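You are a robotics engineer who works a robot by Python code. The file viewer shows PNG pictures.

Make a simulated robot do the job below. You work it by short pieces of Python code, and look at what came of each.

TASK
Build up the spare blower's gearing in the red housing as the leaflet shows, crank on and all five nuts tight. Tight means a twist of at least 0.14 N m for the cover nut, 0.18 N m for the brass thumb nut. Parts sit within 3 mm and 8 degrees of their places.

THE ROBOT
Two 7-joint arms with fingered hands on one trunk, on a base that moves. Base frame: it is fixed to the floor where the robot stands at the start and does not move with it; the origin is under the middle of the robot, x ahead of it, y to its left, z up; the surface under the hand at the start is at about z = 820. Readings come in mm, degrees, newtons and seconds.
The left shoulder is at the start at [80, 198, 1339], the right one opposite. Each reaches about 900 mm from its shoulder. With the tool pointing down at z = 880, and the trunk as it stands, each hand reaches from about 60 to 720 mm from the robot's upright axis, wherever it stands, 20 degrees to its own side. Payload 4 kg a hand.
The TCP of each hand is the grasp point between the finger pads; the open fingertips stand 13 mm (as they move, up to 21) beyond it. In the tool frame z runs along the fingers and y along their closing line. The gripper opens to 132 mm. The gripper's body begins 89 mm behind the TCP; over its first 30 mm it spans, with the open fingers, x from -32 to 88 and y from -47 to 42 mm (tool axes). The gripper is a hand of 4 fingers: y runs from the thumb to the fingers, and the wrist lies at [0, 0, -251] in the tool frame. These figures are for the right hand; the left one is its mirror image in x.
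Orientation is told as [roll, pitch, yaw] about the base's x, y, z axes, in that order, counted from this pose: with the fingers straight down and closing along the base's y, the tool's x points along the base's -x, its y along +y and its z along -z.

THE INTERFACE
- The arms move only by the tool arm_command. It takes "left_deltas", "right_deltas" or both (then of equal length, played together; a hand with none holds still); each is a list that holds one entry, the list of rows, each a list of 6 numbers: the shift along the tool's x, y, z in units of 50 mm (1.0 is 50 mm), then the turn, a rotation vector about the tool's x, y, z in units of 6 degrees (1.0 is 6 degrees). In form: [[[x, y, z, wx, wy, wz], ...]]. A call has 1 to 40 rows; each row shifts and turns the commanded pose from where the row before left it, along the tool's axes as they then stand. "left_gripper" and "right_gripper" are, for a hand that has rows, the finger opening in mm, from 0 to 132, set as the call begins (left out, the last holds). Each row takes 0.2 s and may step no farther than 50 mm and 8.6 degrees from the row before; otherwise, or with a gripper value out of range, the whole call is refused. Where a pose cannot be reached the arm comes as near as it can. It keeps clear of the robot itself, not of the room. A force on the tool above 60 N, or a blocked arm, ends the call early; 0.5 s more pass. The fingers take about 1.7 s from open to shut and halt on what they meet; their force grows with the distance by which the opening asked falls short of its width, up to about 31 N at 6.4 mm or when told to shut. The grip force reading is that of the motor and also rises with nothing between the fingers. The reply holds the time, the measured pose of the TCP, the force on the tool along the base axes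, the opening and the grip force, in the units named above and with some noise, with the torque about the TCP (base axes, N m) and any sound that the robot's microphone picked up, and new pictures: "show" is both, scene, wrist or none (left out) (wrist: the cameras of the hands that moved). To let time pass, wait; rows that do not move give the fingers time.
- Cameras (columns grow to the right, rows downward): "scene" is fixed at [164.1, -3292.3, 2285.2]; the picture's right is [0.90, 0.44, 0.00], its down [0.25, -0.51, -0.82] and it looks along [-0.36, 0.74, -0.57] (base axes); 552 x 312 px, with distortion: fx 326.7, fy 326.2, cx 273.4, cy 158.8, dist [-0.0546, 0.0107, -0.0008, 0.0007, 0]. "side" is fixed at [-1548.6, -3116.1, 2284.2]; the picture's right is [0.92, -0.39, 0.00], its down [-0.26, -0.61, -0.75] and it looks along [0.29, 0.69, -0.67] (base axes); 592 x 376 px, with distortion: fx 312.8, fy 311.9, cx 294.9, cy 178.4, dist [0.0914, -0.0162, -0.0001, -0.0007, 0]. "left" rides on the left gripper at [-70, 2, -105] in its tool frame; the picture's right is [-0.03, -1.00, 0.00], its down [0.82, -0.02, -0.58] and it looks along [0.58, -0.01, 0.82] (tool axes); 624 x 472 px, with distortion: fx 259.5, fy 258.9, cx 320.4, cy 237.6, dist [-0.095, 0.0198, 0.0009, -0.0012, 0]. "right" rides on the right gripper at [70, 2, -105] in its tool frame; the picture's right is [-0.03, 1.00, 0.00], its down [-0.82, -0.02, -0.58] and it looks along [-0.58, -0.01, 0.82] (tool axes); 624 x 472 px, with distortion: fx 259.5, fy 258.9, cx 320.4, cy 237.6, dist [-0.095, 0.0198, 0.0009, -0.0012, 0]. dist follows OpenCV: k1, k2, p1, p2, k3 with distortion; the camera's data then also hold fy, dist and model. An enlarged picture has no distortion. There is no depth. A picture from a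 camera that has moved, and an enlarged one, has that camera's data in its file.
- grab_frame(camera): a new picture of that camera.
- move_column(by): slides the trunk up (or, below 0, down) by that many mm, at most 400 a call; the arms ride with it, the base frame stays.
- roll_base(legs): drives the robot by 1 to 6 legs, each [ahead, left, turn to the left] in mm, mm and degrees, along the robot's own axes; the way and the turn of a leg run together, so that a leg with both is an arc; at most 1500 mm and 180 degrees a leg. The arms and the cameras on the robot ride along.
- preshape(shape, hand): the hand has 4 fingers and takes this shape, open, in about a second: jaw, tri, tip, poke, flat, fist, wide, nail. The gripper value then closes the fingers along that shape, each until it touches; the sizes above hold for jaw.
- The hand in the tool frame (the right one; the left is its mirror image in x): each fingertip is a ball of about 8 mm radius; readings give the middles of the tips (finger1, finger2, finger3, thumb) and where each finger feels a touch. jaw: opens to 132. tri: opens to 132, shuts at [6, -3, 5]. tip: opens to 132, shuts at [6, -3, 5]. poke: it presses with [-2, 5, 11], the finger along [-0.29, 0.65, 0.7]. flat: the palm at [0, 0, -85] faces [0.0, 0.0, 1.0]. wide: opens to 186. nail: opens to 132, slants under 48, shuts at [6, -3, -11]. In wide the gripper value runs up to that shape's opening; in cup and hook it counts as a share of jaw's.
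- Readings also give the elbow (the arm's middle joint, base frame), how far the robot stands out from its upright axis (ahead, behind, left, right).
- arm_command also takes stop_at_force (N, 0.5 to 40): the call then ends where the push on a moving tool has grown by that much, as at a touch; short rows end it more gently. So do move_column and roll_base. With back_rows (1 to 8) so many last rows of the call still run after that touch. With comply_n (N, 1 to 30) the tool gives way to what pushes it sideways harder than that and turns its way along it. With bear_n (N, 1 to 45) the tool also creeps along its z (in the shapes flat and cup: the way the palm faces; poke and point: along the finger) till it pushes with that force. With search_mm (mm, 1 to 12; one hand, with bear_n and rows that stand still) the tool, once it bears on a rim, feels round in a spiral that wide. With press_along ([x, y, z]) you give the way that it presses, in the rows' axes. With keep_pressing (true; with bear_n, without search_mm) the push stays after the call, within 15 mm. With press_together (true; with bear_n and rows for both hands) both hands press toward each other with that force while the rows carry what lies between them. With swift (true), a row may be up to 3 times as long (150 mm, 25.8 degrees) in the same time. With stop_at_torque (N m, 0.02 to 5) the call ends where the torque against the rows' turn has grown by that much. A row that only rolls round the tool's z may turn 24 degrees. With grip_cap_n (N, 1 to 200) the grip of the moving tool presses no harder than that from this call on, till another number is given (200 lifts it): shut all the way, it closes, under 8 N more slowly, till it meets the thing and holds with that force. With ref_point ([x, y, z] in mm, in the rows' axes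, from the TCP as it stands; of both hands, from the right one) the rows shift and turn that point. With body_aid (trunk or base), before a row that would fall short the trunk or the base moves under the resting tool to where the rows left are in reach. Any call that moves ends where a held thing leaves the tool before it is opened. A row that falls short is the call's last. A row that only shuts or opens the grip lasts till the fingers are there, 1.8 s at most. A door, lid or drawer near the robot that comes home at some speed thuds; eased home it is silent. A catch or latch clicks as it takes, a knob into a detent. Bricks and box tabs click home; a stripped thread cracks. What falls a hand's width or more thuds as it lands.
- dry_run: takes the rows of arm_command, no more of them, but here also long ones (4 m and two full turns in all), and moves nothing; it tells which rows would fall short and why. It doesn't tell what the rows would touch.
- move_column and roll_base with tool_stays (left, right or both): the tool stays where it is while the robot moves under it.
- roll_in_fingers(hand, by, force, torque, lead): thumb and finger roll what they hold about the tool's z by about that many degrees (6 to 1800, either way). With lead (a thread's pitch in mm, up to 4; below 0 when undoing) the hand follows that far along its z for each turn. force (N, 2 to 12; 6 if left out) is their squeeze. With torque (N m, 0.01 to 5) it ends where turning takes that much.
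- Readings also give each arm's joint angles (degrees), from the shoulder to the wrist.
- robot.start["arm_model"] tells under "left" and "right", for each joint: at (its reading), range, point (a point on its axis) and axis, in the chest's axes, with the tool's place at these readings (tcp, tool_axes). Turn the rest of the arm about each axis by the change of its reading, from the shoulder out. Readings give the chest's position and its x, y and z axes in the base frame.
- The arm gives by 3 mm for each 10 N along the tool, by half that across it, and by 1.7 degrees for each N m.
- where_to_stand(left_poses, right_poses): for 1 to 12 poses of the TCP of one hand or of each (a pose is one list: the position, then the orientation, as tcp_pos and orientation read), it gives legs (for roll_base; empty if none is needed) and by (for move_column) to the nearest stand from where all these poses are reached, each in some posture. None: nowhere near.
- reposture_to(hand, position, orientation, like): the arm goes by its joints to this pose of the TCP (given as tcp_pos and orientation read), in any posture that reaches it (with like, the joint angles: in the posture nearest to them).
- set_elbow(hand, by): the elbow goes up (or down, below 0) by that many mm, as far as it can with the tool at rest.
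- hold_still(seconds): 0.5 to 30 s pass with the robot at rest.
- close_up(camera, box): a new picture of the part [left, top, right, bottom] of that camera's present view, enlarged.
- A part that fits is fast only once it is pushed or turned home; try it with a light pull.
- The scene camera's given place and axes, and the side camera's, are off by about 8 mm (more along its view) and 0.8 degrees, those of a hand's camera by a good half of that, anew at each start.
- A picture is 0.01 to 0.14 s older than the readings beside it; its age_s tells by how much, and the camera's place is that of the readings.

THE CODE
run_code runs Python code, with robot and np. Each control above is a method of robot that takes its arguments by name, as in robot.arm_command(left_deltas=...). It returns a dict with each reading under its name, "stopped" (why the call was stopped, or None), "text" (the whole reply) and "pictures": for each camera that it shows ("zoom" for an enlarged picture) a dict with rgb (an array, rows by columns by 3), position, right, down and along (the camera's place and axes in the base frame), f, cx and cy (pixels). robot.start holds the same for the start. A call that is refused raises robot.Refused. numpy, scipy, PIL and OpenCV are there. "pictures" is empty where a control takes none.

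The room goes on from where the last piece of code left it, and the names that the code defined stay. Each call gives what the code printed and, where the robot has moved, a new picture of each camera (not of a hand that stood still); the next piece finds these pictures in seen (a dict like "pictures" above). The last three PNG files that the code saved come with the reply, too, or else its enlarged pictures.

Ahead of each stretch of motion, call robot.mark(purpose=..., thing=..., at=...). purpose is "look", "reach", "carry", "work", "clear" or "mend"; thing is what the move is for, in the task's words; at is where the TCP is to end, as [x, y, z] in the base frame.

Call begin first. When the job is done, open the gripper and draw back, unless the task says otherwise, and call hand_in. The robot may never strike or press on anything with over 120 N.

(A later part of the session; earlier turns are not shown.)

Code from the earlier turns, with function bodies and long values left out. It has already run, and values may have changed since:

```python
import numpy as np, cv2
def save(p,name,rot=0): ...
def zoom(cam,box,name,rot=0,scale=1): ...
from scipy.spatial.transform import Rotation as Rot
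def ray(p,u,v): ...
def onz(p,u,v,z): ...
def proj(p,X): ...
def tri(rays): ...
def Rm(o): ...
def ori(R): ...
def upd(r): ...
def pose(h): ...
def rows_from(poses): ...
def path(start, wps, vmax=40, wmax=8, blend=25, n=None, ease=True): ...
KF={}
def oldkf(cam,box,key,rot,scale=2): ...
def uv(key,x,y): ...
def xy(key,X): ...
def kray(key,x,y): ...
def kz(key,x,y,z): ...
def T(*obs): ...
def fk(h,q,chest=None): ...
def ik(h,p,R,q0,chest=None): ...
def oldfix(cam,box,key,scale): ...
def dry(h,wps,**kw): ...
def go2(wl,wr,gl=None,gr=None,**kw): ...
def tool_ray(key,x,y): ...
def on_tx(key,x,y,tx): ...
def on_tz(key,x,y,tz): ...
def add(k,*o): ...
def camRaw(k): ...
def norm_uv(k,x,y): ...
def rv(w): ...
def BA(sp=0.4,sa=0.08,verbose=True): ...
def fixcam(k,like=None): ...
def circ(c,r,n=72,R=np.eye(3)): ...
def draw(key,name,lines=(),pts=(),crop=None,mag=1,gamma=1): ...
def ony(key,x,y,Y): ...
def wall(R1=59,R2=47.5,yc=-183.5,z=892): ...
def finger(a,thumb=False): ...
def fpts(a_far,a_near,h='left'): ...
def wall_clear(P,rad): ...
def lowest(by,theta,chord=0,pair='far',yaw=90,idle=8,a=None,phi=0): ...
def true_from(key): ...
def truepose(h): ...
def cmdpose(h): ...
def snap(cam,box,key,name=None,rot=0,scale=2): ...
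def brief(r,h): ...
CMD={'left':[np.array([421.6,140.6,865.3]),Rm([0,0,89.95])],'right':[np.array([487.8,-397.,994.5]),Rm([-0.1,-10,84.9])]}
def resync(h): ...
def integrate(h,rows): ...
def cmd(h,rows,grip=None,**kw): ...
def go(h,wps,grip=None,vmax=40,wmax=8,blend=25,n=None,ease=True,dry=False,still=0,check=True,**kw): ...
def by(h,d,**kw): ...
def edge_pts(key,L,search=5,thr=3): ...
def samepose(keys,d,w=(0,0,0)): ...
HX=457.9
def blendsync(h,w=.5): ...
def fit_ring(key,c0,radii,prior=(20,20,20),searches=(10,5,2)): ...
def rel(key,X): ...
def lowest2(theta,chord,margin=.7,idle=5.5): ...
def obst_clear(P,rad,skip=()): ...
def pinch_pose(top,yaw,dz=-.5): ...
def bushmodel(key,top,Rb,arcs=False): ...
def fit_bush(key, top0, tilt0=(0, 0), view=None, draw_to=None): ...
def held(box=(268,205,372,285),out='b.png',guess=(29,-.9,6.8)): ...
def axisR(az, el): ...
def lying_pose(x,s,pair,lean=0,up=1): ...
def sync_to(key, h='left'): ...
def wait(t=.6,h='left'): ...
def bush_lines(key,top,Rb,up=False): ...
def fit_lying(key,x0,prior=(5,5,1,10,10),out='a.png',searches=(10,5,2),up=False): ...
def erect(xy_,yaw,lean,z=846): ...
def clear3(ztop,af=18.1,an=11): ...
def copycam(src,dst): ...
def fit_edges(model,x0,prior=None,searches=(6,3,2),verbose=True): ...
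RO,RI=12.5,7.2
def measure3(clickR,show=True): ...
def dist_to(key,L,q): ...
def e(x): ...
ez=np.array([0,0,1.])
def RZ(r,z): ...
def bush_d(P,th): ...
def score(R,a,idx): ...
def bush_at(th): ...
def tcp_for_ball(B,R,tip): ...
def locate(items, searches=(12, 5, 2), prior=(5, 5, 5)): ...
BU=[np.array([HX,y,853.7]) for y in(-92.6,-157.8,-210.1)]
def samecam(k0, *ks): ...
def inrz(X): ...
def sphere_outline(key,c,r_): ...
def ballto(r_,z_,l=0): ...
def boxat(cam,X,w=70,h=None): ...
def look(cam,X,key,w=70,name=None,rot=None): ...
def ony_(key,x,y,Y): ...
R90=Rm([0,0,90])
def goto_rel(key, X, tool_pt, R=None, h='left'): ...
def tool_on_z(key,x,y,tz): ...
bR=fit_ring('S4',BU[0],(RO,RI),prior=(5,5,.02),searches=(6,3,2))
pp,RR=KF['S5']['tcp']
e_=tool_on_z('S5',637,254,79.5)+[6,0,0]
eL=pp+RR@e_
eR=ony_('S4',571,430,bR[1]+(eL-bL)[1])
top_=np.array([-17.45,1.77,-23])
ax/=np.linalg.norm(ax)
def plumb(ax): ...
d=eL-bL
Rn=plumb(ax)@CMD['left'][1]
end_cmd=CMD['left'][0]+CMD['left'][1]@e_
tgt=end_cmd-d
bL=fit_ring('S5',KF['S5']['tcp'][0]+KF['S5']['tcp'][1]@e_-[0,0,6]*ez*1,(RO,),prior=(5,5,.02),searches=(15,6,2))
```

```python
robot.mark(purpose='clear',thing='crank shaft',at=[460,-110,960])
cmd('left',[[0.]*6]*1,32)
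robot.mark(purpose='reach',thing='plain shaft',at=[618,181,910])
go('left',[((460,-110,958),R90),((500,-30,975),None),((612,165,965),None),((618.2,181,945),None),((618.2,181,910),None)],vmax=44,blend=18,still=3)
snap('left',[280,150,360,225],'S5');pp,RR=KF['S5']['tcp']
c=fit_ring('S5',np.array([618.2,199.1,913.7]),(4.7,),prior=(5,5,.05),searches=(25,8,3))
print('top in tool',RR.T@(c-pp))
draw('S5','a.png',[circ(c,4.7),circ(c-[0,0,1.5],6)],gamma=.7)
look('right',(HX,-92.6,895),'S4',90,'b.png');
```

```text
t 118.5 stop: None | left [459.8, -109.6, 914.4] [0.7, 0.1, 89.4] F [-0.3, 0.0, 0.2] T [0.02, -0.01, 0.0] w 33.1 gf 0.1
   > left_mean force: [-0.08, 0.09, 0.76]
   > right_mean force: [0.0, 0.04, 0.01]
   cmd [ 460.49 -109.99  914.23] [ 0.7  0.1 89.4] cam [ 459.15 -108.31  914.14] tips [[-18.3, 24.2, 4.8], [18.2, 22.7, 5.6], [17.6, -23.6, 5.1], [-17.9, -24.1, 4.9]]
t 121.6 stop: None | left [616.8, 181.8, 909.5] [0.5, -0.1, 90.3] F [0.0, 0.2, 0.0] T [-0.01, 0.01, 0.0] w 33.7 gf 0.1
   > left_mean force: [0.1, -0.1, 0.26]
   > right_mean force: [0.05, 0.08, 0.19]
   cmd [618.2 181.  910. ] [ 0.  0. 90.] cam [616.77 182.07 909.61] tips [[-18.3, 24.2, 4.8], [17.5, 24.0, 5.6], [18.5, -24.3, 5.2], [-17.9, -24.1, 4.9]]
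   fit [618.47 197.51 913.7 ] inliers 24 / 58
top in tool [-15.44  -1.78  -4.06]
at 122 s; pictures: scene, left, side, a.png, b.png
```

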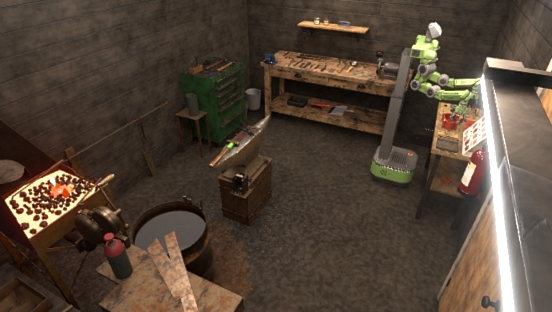

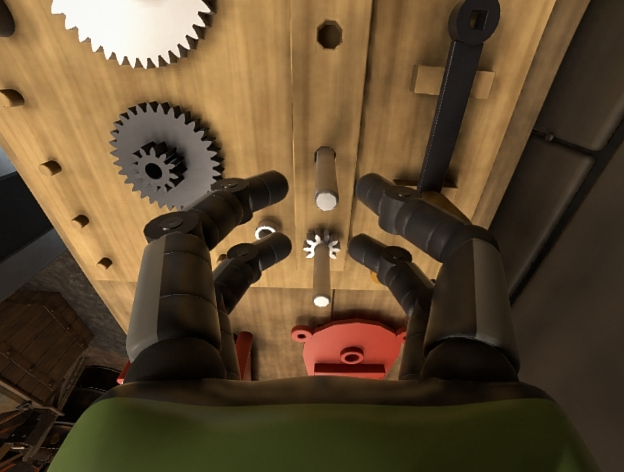

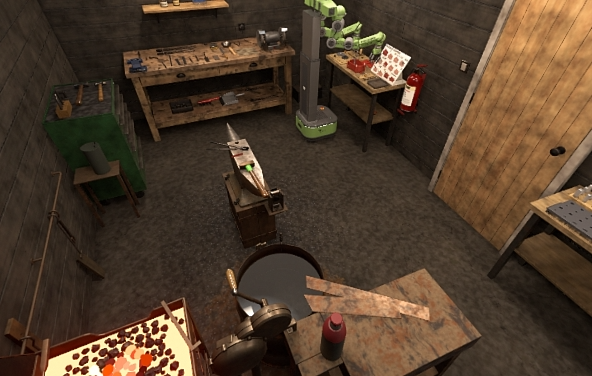

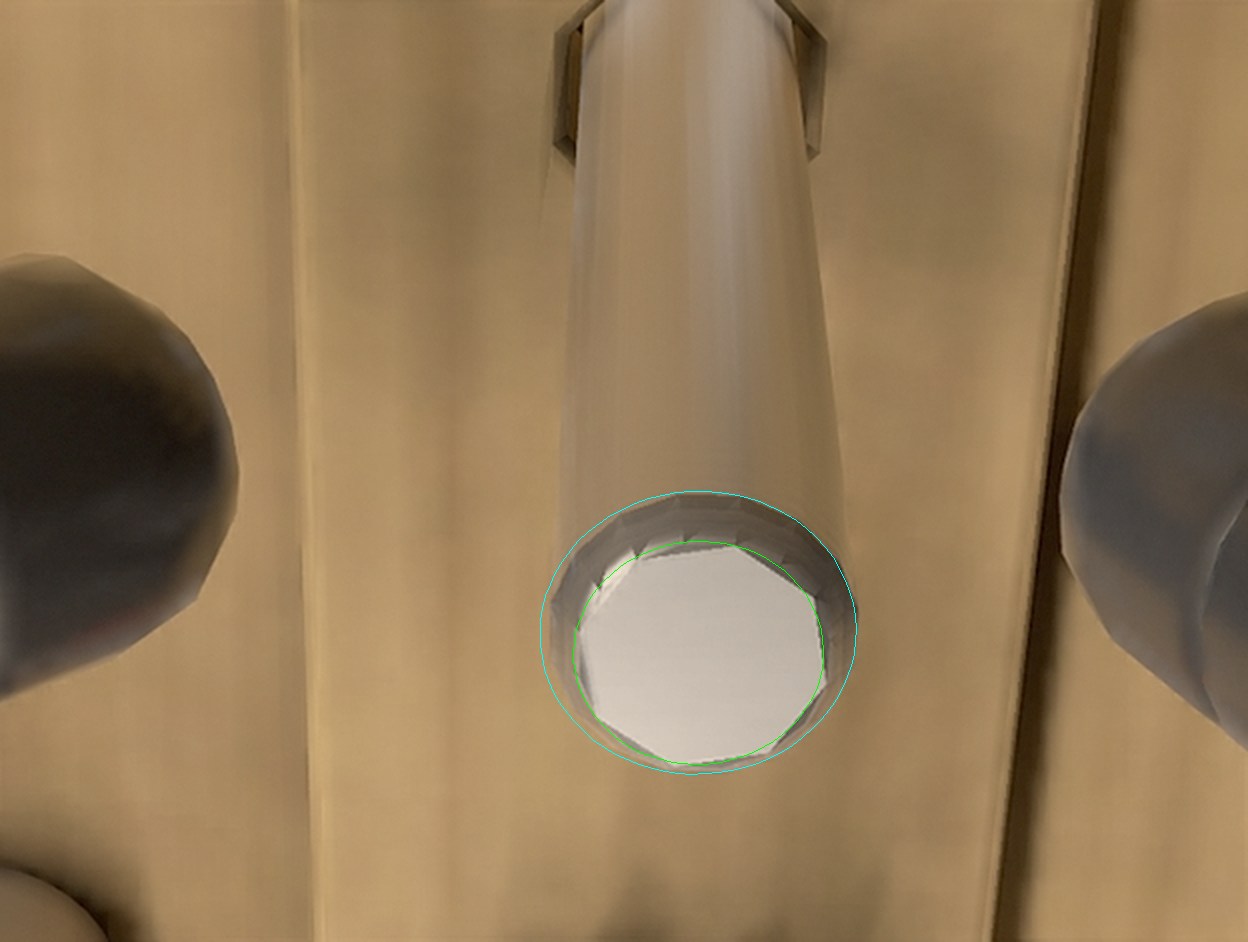

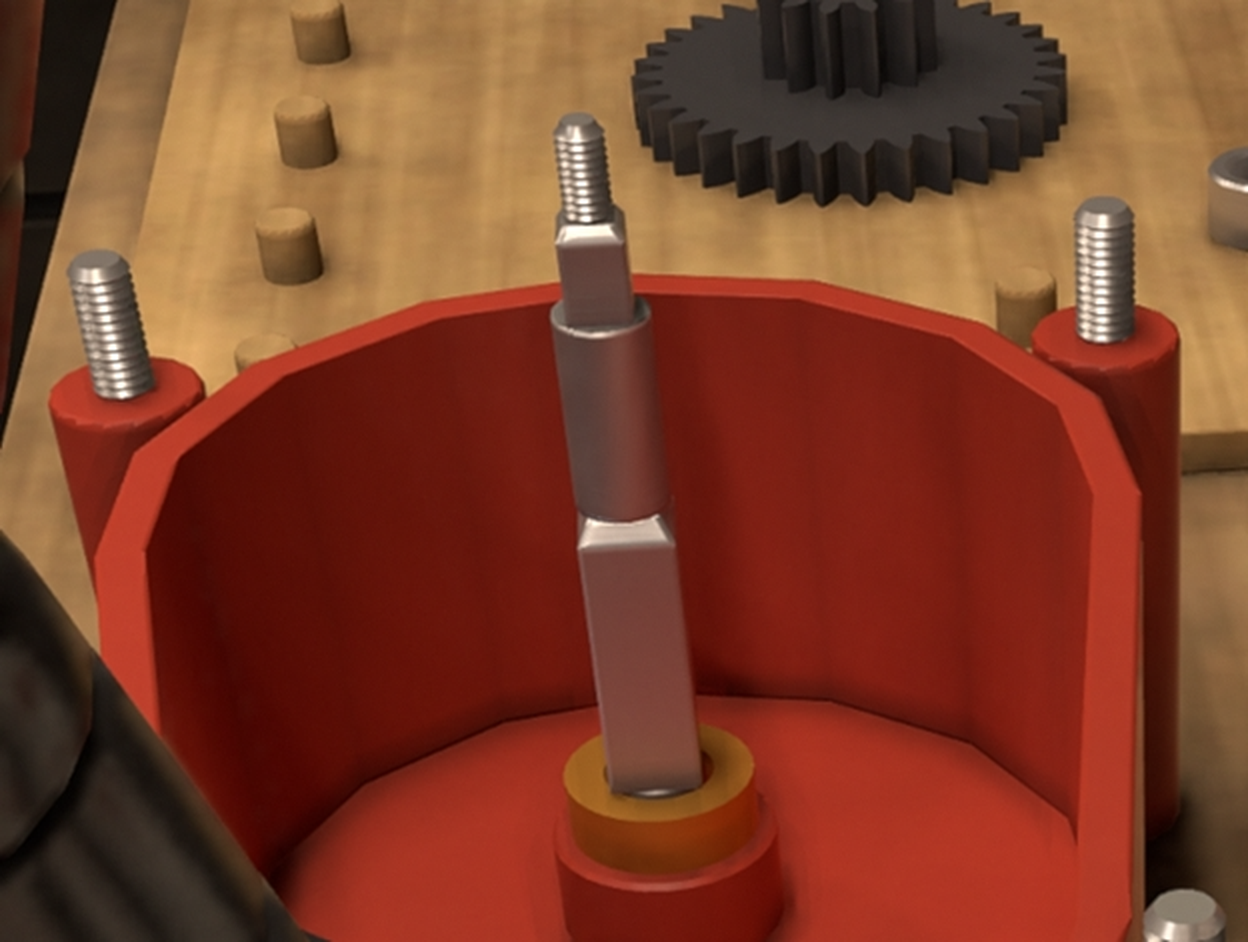

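```python
by('left',(1.6,-2.1,0),n=1)
cmd('left',[[0.]*6]*4,0,grip_cap_n=9)
robot.mark(purpose='carry',thing='plain shaft',at=[458,-176,914])
by('left',(0,0,34),vmax=14)
r=robot.grab_frame(camera='left')
snap('left',[280,120,360,215],'S5','a.png')
look('right',(618,199,870),'S4',80,'b.png');
```

```text
t 122.3 stop: None | left [616.0, 180.2, 908.8] [0.5, -0.1, 90.3] F [0.3, -0.1, 0.3] T [-0.01, -0.03, -0.04] w 33.7 gf 0.1
   cmd [619.8 178.9 910. ] [ 0.  0. 90.] cam [619.08 181.64 907.46] tips [[-18.3, 24.2, 4.8], [17.5, 24.0, 5.6], [18.5, -24.3, 5.2], [-17.9, -24.1, 4.9]]
t 124.6 stop: None | left [615.6, 180.2, 909.0] [0.5, -0.1, 90.3] F [0.1, 0.1, -0.9] T [0.01, 0.0, 0.0] w 5.8 gf 8.8
   > left_mean force: [-0.11, 0.07, 0.11]
   > left_touch: [[-17.8, 6.4, 3.7], -, -, [-17.6, -5.6, 4.8]]
   > right_mean force: [-0.04, -0.03, 0.03]
   cmd [619.8 178.9 910. ] [ 0.  0. 90.] cam [618.77 181.58 907.68] tips [[-17.9, 12.0, 3.7], [17.5, 5.6, 4.7], [17.4, -5.2, 4.8], [-17.6, -11.9, 5.4]]
t 125.7 stop: None | left [618.2, 179.6, 942.8] [0.4, -0.1, 90.3] F [-0.8, -0.2, -1.6] T [0.02, -0.05, 0.02] w 5.7 gf 9.0
   > left_touch: [[-18.2, 6.4, 3.9], -, -, [-17.8, -6.6, 5.8]]
   cmd [619.8 178.9 944. ] [ 0.  0. 90.] cam [618.47 179.73 942.82] tips [[-17.9, 12.0, 3.7], [17.5, 5.6, 4.7], [17.4, -5.2, 4.8], [-17.7, -10.6, 5.2]]
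at 126 s; pictures: scene, left, side, a.png, b.png
```

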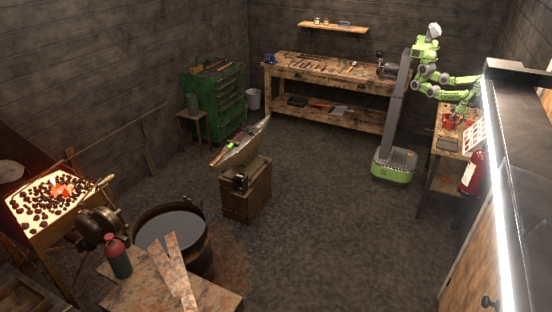

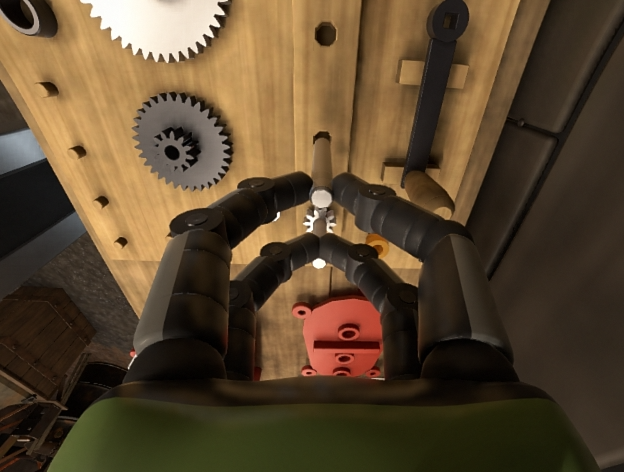

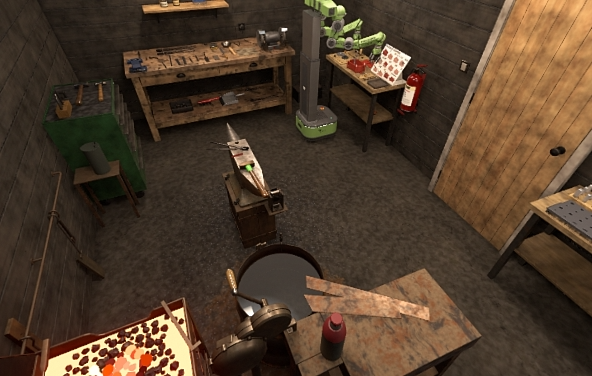

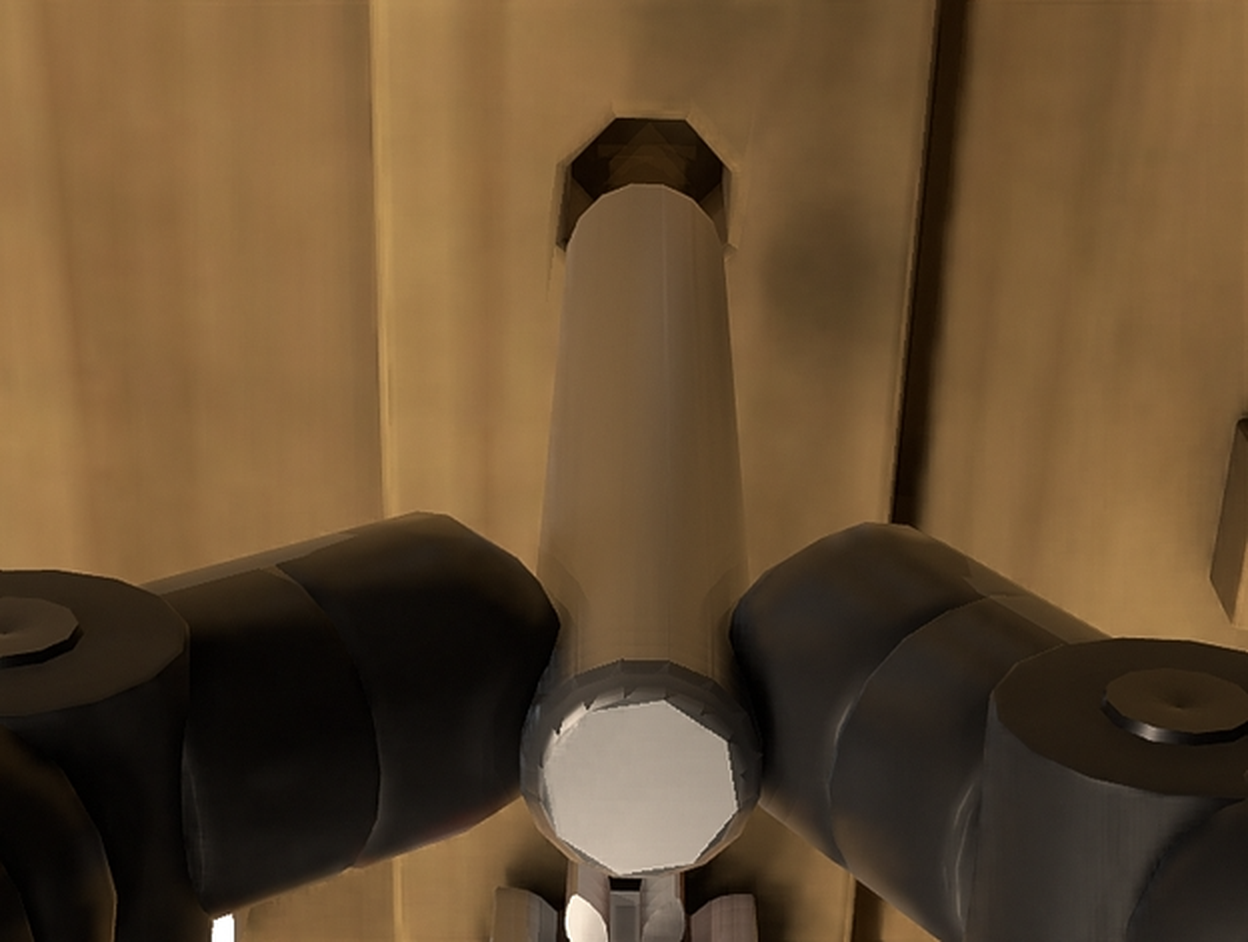

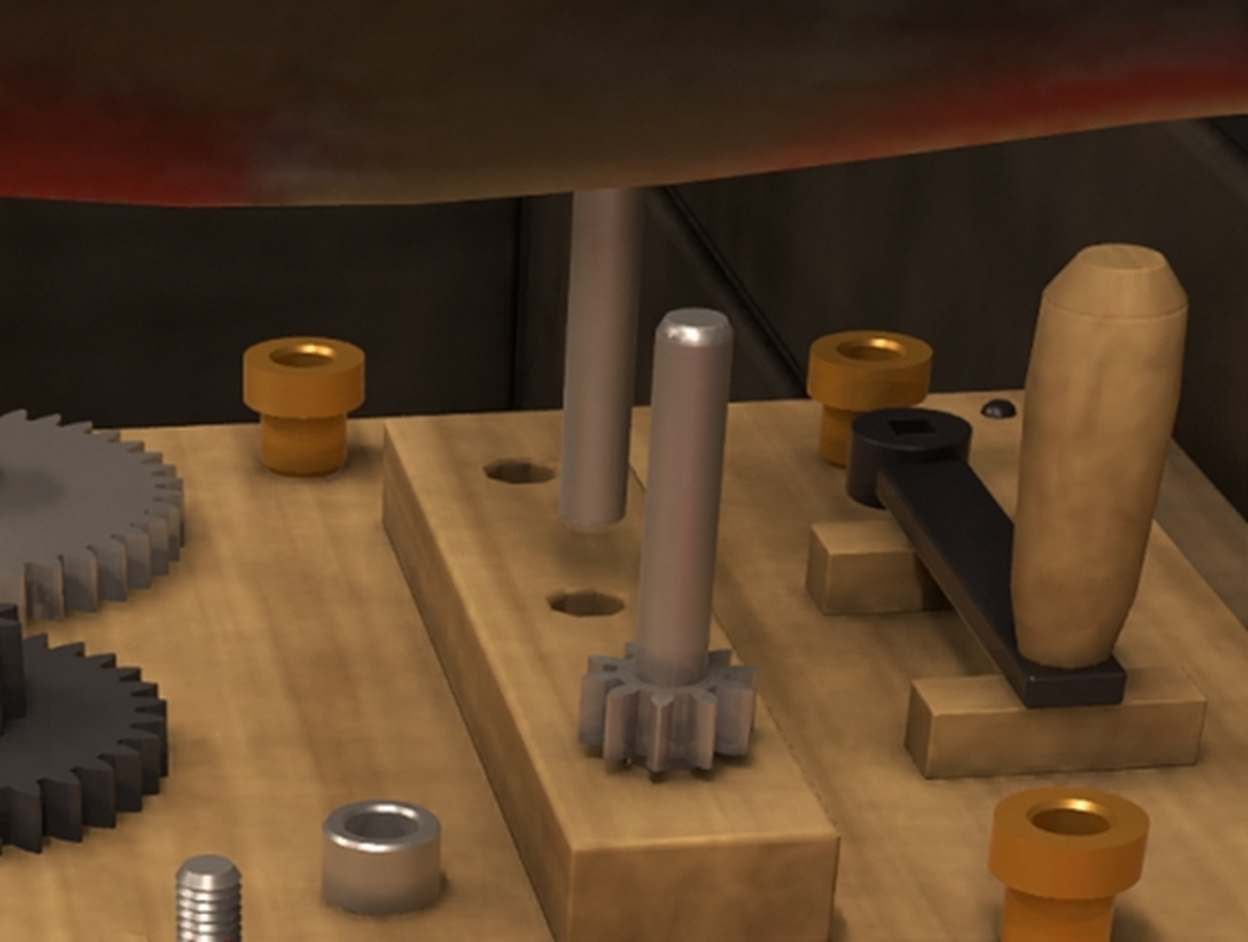

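```python
top_=tool_on_z('S5',641,788,-5.5);e_=tool_on_z('S5',647,184,78)+[6,0,0];print(top_,e_)
ax=R90@(top_-e_);ax/=np.linalg.norm(ax);Rn=plumb(ax)@R90;print(ori(Rn))
pt=BU[1]+[0.8,0,9]-Rn@e_;print(pt)
go('left',[((603,176,988),None),((545,60,1010),Rn),((498,-135,1010),None),(pt+[0,0,48],None),(pt,None)],vmax=42,blend=20,still=3)
def shaft_off(bush,e_,name='a.png'):
    snap('left',[280,115,360,200],'S5');pp,RR=KF['S5']['tcp'];eL=pp+RR@e_
    bL=fit_ring('S5',np.r_[eL[:2],853.7],(RO,),prior=(5,5,.02),searches=(25,10,3));bL=fit_ring('S5',bL,(RO,RI),prior=(5,5,.02),searches=(3,2))
    draw('S5',name,[circ(bL,RO),circ(bL,RI),circ(eL,6)],gamma=.7);print('end-bush',eL-bL);return eL-bL
d=shaft_off(BU[1],e_)
look('right',(HX,-157.8,865),'S4',60);draw('S4','b.png',[circ(BU[1]+[.4,.5,0],RO),circ(BU[1]+[.4,.5,0]+d,6)],gamma=.7)
```

```text
[-17.6    0.26  -5.5 ] [-17.17  -0.85  78.  ]
[ 0.76 -0.3  90.  ]
[ 458.89 -175.37  940.61]
t 129.2 stop: None | left [459.6, -174.6, 941.0] [1.2, -0.1, 90.4] F [0.0, 0.1, -0.2] T [0.0, -0.01, -0.02] w 5.7 gf 8.6
   > left_mean force: [0.07, -0.06, -1.09]
   > left_touch: [[-18.4, 5.9, 4.4], -, -, [-18.3, -5.9, 5.0]]
   > right_mean force: [-0.11, 0.15, 0.17]
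   cmd [ 458.89 -175.37  940.61] [ 0.76 -0.3  90.  ] cam [ 459.07 -174.04  939.43] tips [[-18.3, 10.8, 3.6], [17.5, 5.6, 4.7], [17.4, -5.2, 4.8], [-17.7, -10.6, 5.2]]
   fit [ 458.6  -158.53  853.7 ] inliers 36 / 59
   fit [ 458.58 -158.49  853.69] inliers 68 / 104
end-bush [-0.51  1.9   7.81]
at 129 s; pictures: scene, left, side, a.png, b.png
```

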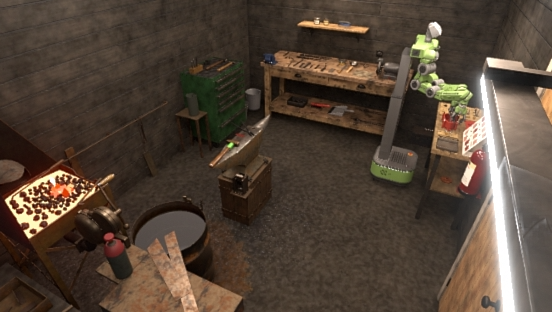

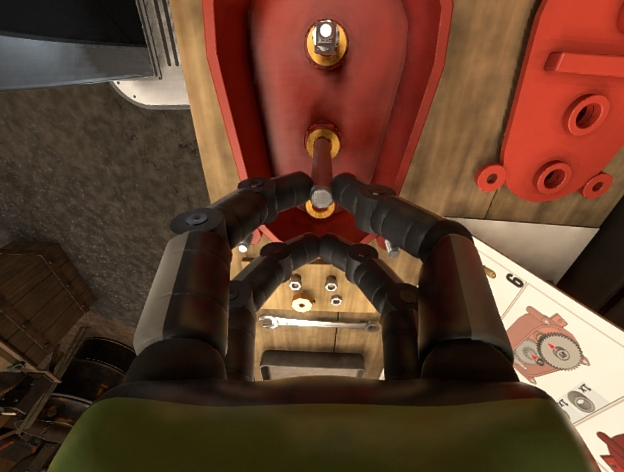

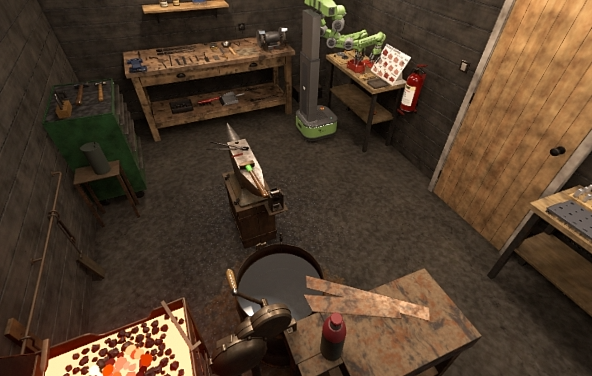

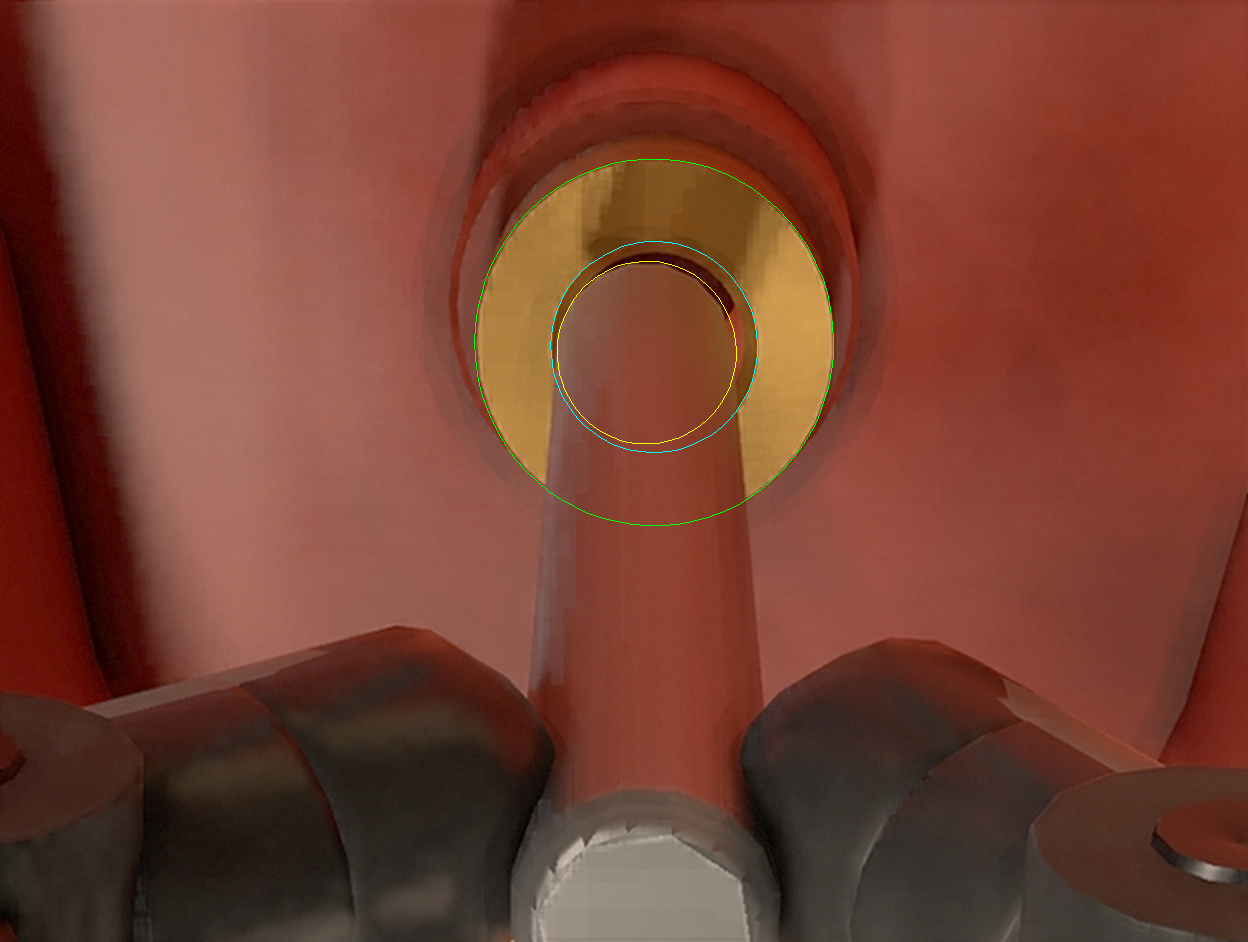

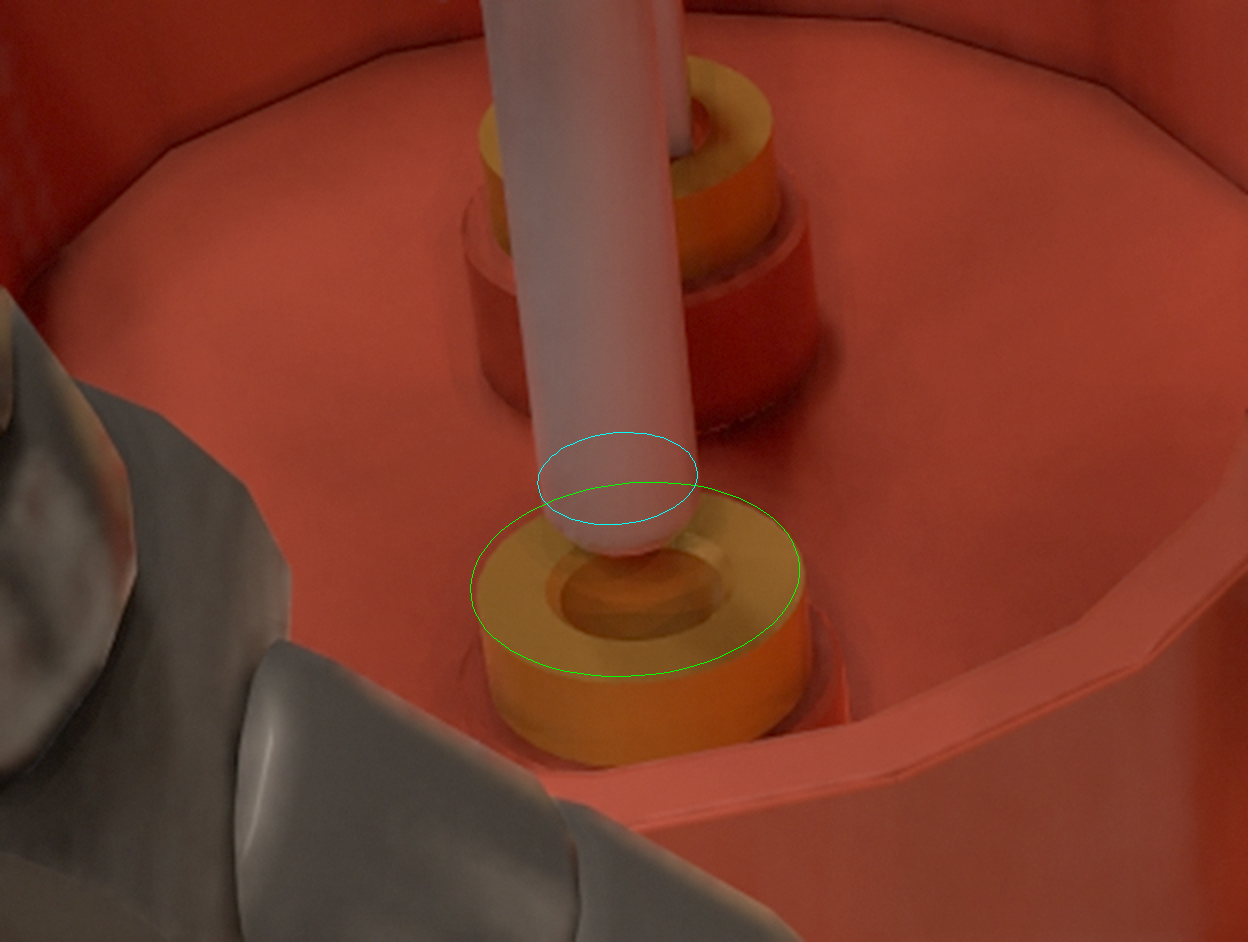

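```python
c0=CMD['left'][0].copy()
go('left',[(c0+[0.5,-1.7,-2],None),(c0+[0.5,-1.7,-32],None)],vmax=5,blend=1,stop_at_force=4)
look('right',(HX,-157.8,880),'S4',90,'b.png');
```

```text
t 131.6 stop: stopped in row 9 (left hand): the force on the tool changed by as much as was asked; the commanded pose now lies on the row's line, as far along as the tool got | left [459.2, -176.0, 913.2] [1.2, -0.1, 90.4] F [-0.7, 0.6, 0.8] T [0.04, -0.03, 0.01] w 5.8 gf 8.8
   > left_touch: [[-18.3, 6.2, 3.0], -, -, [-17.8, -7.0, 4.4]]
   > stopped in row 9 (left hand): the force on the tool changed by as much as was asked; the commanded pose now lies on the row's line, as far along as the tool got
   resynced
   cmd [ 459.28 -175.91  913.19] [ 1.2 -0.1 90.4] cam [ 459.46 -175.72  913.18] tips [[-17.8, 12.8, 3.8], [17.5, 5.6, 4.7], [17.4, -5.2, 4.8], [-17.8, -11.2, 3.5]]
at 132 s; pictures: scene, left, side, b.png
```

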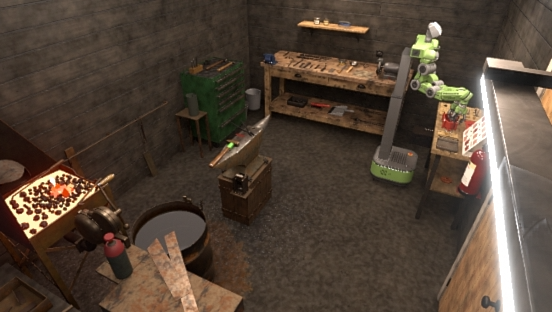

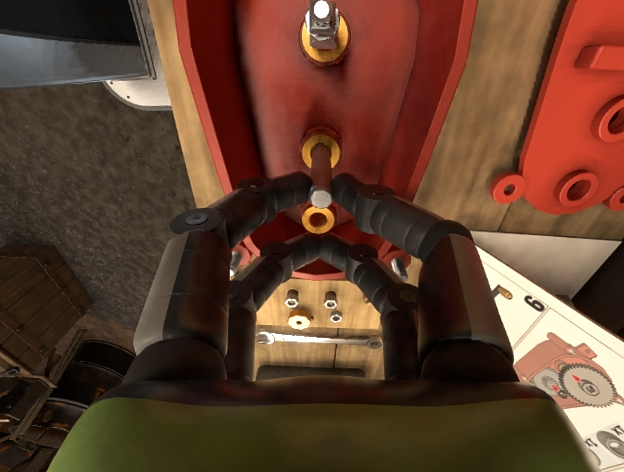

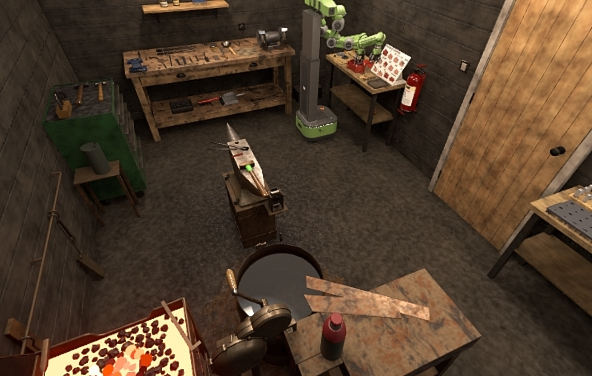

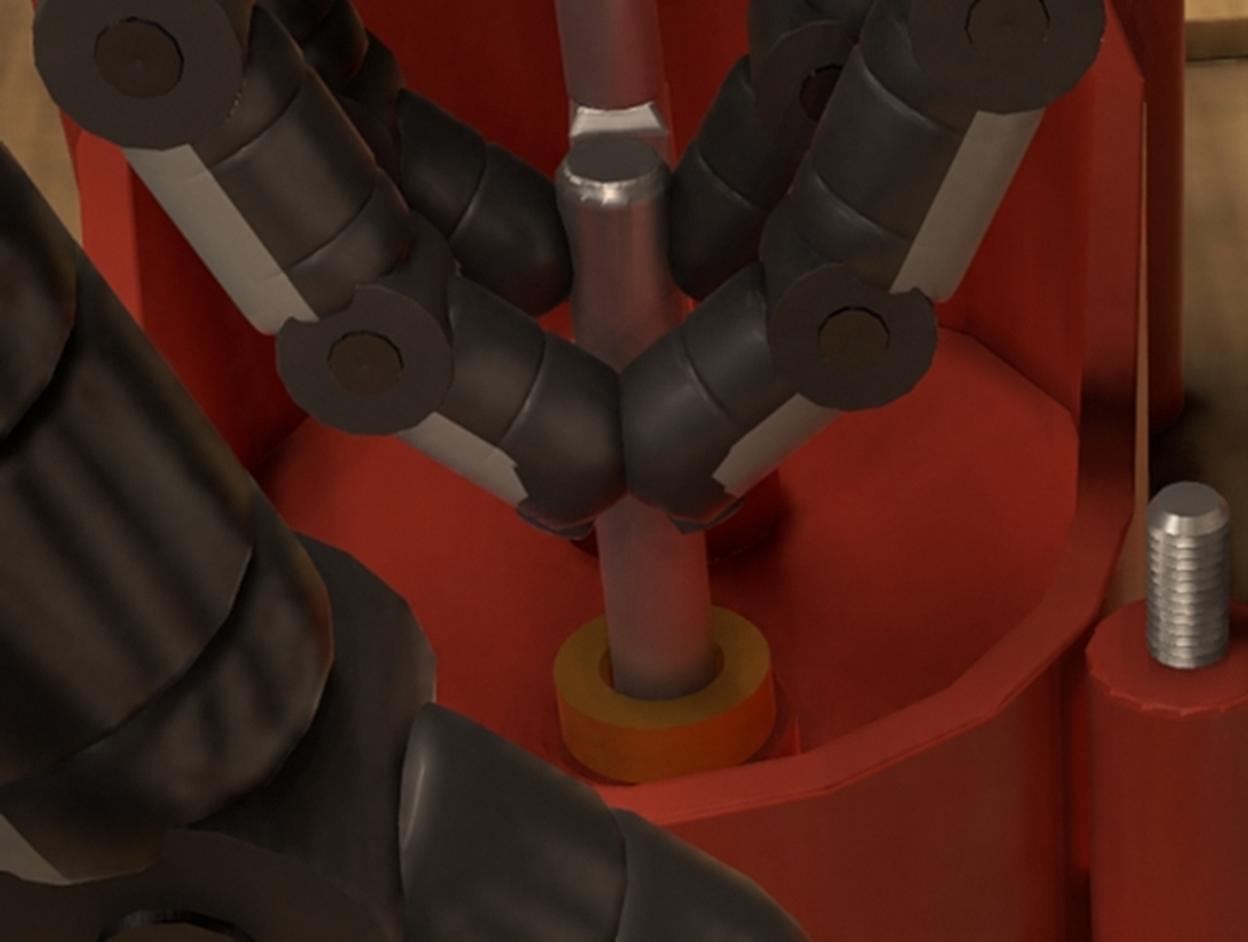

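```python
robot.mark(purpose='clear',thing='plain shaft',at=[460,-176,960])
cmd('left',[[0.]*6]*1,32)
robot.mark(purpose='reach',thing='pinion shaft',at=[618,111,910])
go('left',[((460,-176,955),R90),((500,-120,972),None),((612,95,962),None),((619.6,109.6,942),None),((619.6,109.6,910),None)],vmax=44,blend=16,still=3)
def top_check(X,r_=4.7):
    snap('left',[280,140,360,225],'S5');pp,RR=KF['S5']['tcp']
    c=fit_ring('S5',np.array(X,float),(r_,),prior=(5,5,.05),searches=(25,8,3))
    print('top in tool',RR.T@(c-pp));draw('S5','a.png',[circ(c,r_),circ(c-[0,0,1.5],6)],gamma=.7);return RR.T@(c-pp)
tt=top_check((618.2,128.5,913.7))
```

```text
t 133.1 stop: None | left [460.4, -177.5, 913.2] [1.2, -0.1, 90.4] F [0.0, 0.2, 0.4] T [0.04, -0.02, -0.04] w 32.1 gf 0.1
   > left_mean force: [-0.01, 0.28, 0.31]
   > right_mean force: [0.13, 0.11, 0.25]
   cmd [ 459.28 -175.91  913.19] [ 1.2 -0.1 90.4] cam [ 459.59 -177.27  912.4 ] tips [[-18.0, 24.3, 5.1], [17.9, 24.7, 5.0], [18.4, -24.0, 4.9], [-18.7, -23.7, 5.4]]
t 135.9 stop: None | left [620.6, 108.5, 909.5] [0.1, 0.0, 89.9] F [-0.3, 0.2, -0.3] T [0.02, 0.01, -0.02] w 31.7 gf 0.1
   > left_mean force: [0.28, 0.07, -0.12]
   > right_mean force: [-0.15, 0.11, 0.14]
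   cmd [619.6 109.6 910. ] [ 0.  0. 90.] cam [621.16 108.19 909.74] tips [[-18.0, 24.3, 5.1], [17.9, 24.7, 5.0], [18.4, -24.0, 4.9], [-17.4, -23.0, 4.4]]
   fit [618.23 127.8  913.69] inliers 23 / 63
top in tool [-19.62   2.95  -3.9 ]
at 136 s; pictures: scene, left, side, a.png
```

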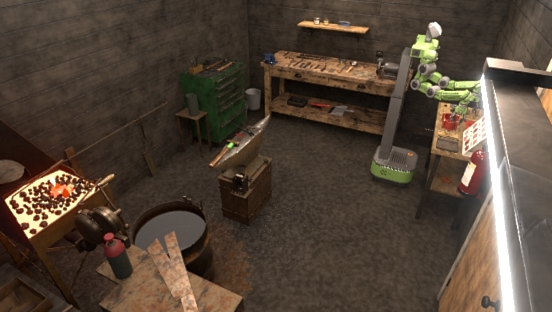

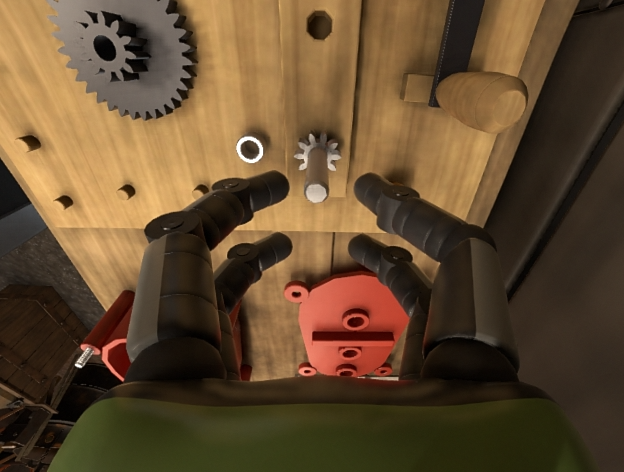

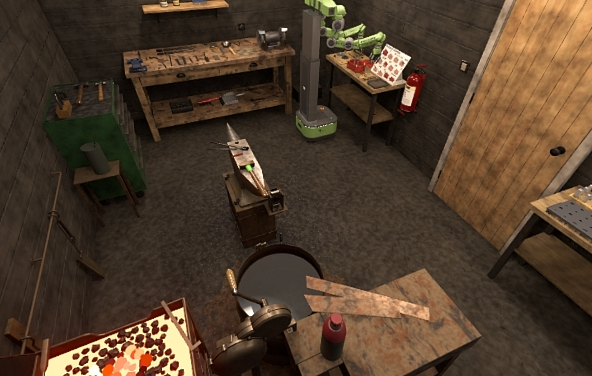

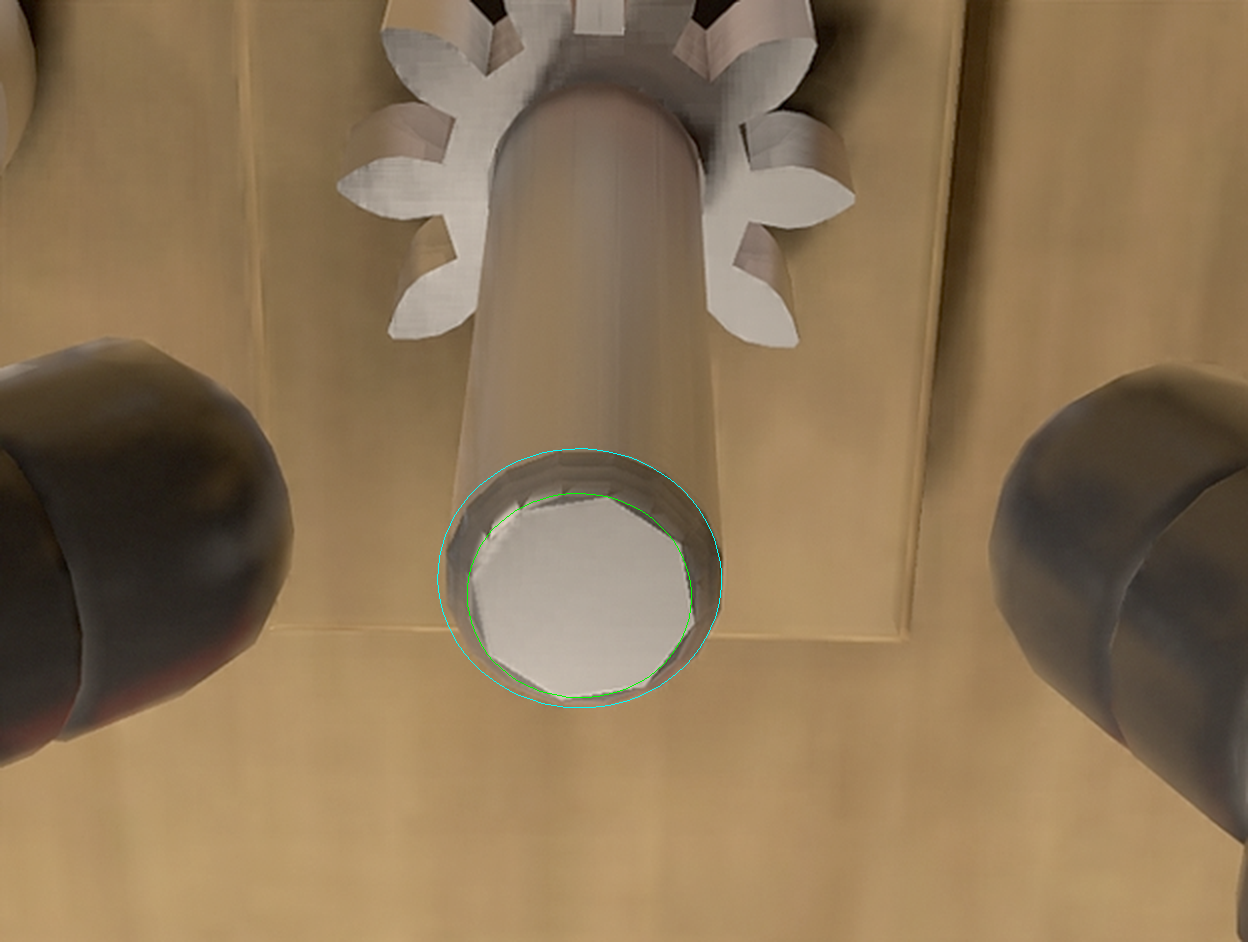

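```python
by('left',(-2.6,1.8,0),n=1)
cmd('left',[[0.]*6]*3,0,grip_cap_n=9)
robot.mark(purpose='carry',thing='pinion shaft',at=[458,-228,914])
by('left',(0,0,34),vmax=14)
snap('left',[280,120,360,215],'S5','a.png')
look('right',(618,129,880),'S4',80,'b.png');
```

```text
t 136.4 stop: None | left [617.8, 109.4, 910.2] [0.0, 0.0, 89.9] F [0.1, 0.0, 0.2] T [-0.03, 0.0, 0.01] w 31.7 gf 0.1
   cmd [617.  111.4 910. ] [ 0.  0. 90.] cam [617.56 110.7  909.74] tips [[-18.0, 24.3, 5.1], [17.9, 24.7, 5.0], [18.4, -24.0, 4.9], [-17.4, -23.0, 4.4]]
t 138.3 stop: None | left [618.8, 109.4, 909.4] [0.1, 0.0, 89.9] F [0.4, -0.3, 0.0] T [-0.03, 0.03, -0.02] w 3.4 gf 8.9
   > left_mean force: [0.02, 0.03, 0.26]
   > left_touch: [[-17.4, 7.1, 6.4], -, -, [-19.1, -5.1, 4.5]]
   > right_mean force: [0.21, -0.03, -0.09]
   cmd [617.  111.4 910. ] [ 0.  0. 90.] cam [618.47 109.76 908.67] tips [[-18.1, 11.2, 5.9], [17.5, 7.2, 3.3], [17.3, -5.0, 4.1], [-17.8, -9.9, 5.2]]
t 139.4 stop: None | left [618.1, 110.3, 945.0] [0.0, 0.0, 89.9] F [-0.9, 0.6, -1.3] T [0.01, 0.03, 0.0] w 3.4 gf 9.2
   > left_touch: [[-17.6, 6.4, 5.7], -, -, [-17.5, -5.5, 6.0]]
   cmd [617.  111.4 944. ] [ 0.  0. 90.] cam [618.97 110.78 943.87] tips [[-18.1, 11.2, 5.9], [17.5, 7.2, 3.3], [17.3, -5.0, 4.1], [-17.8, -9.9, 5.2]]
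at 139 s; pictures: scene, left, side, a.png, b.png
```

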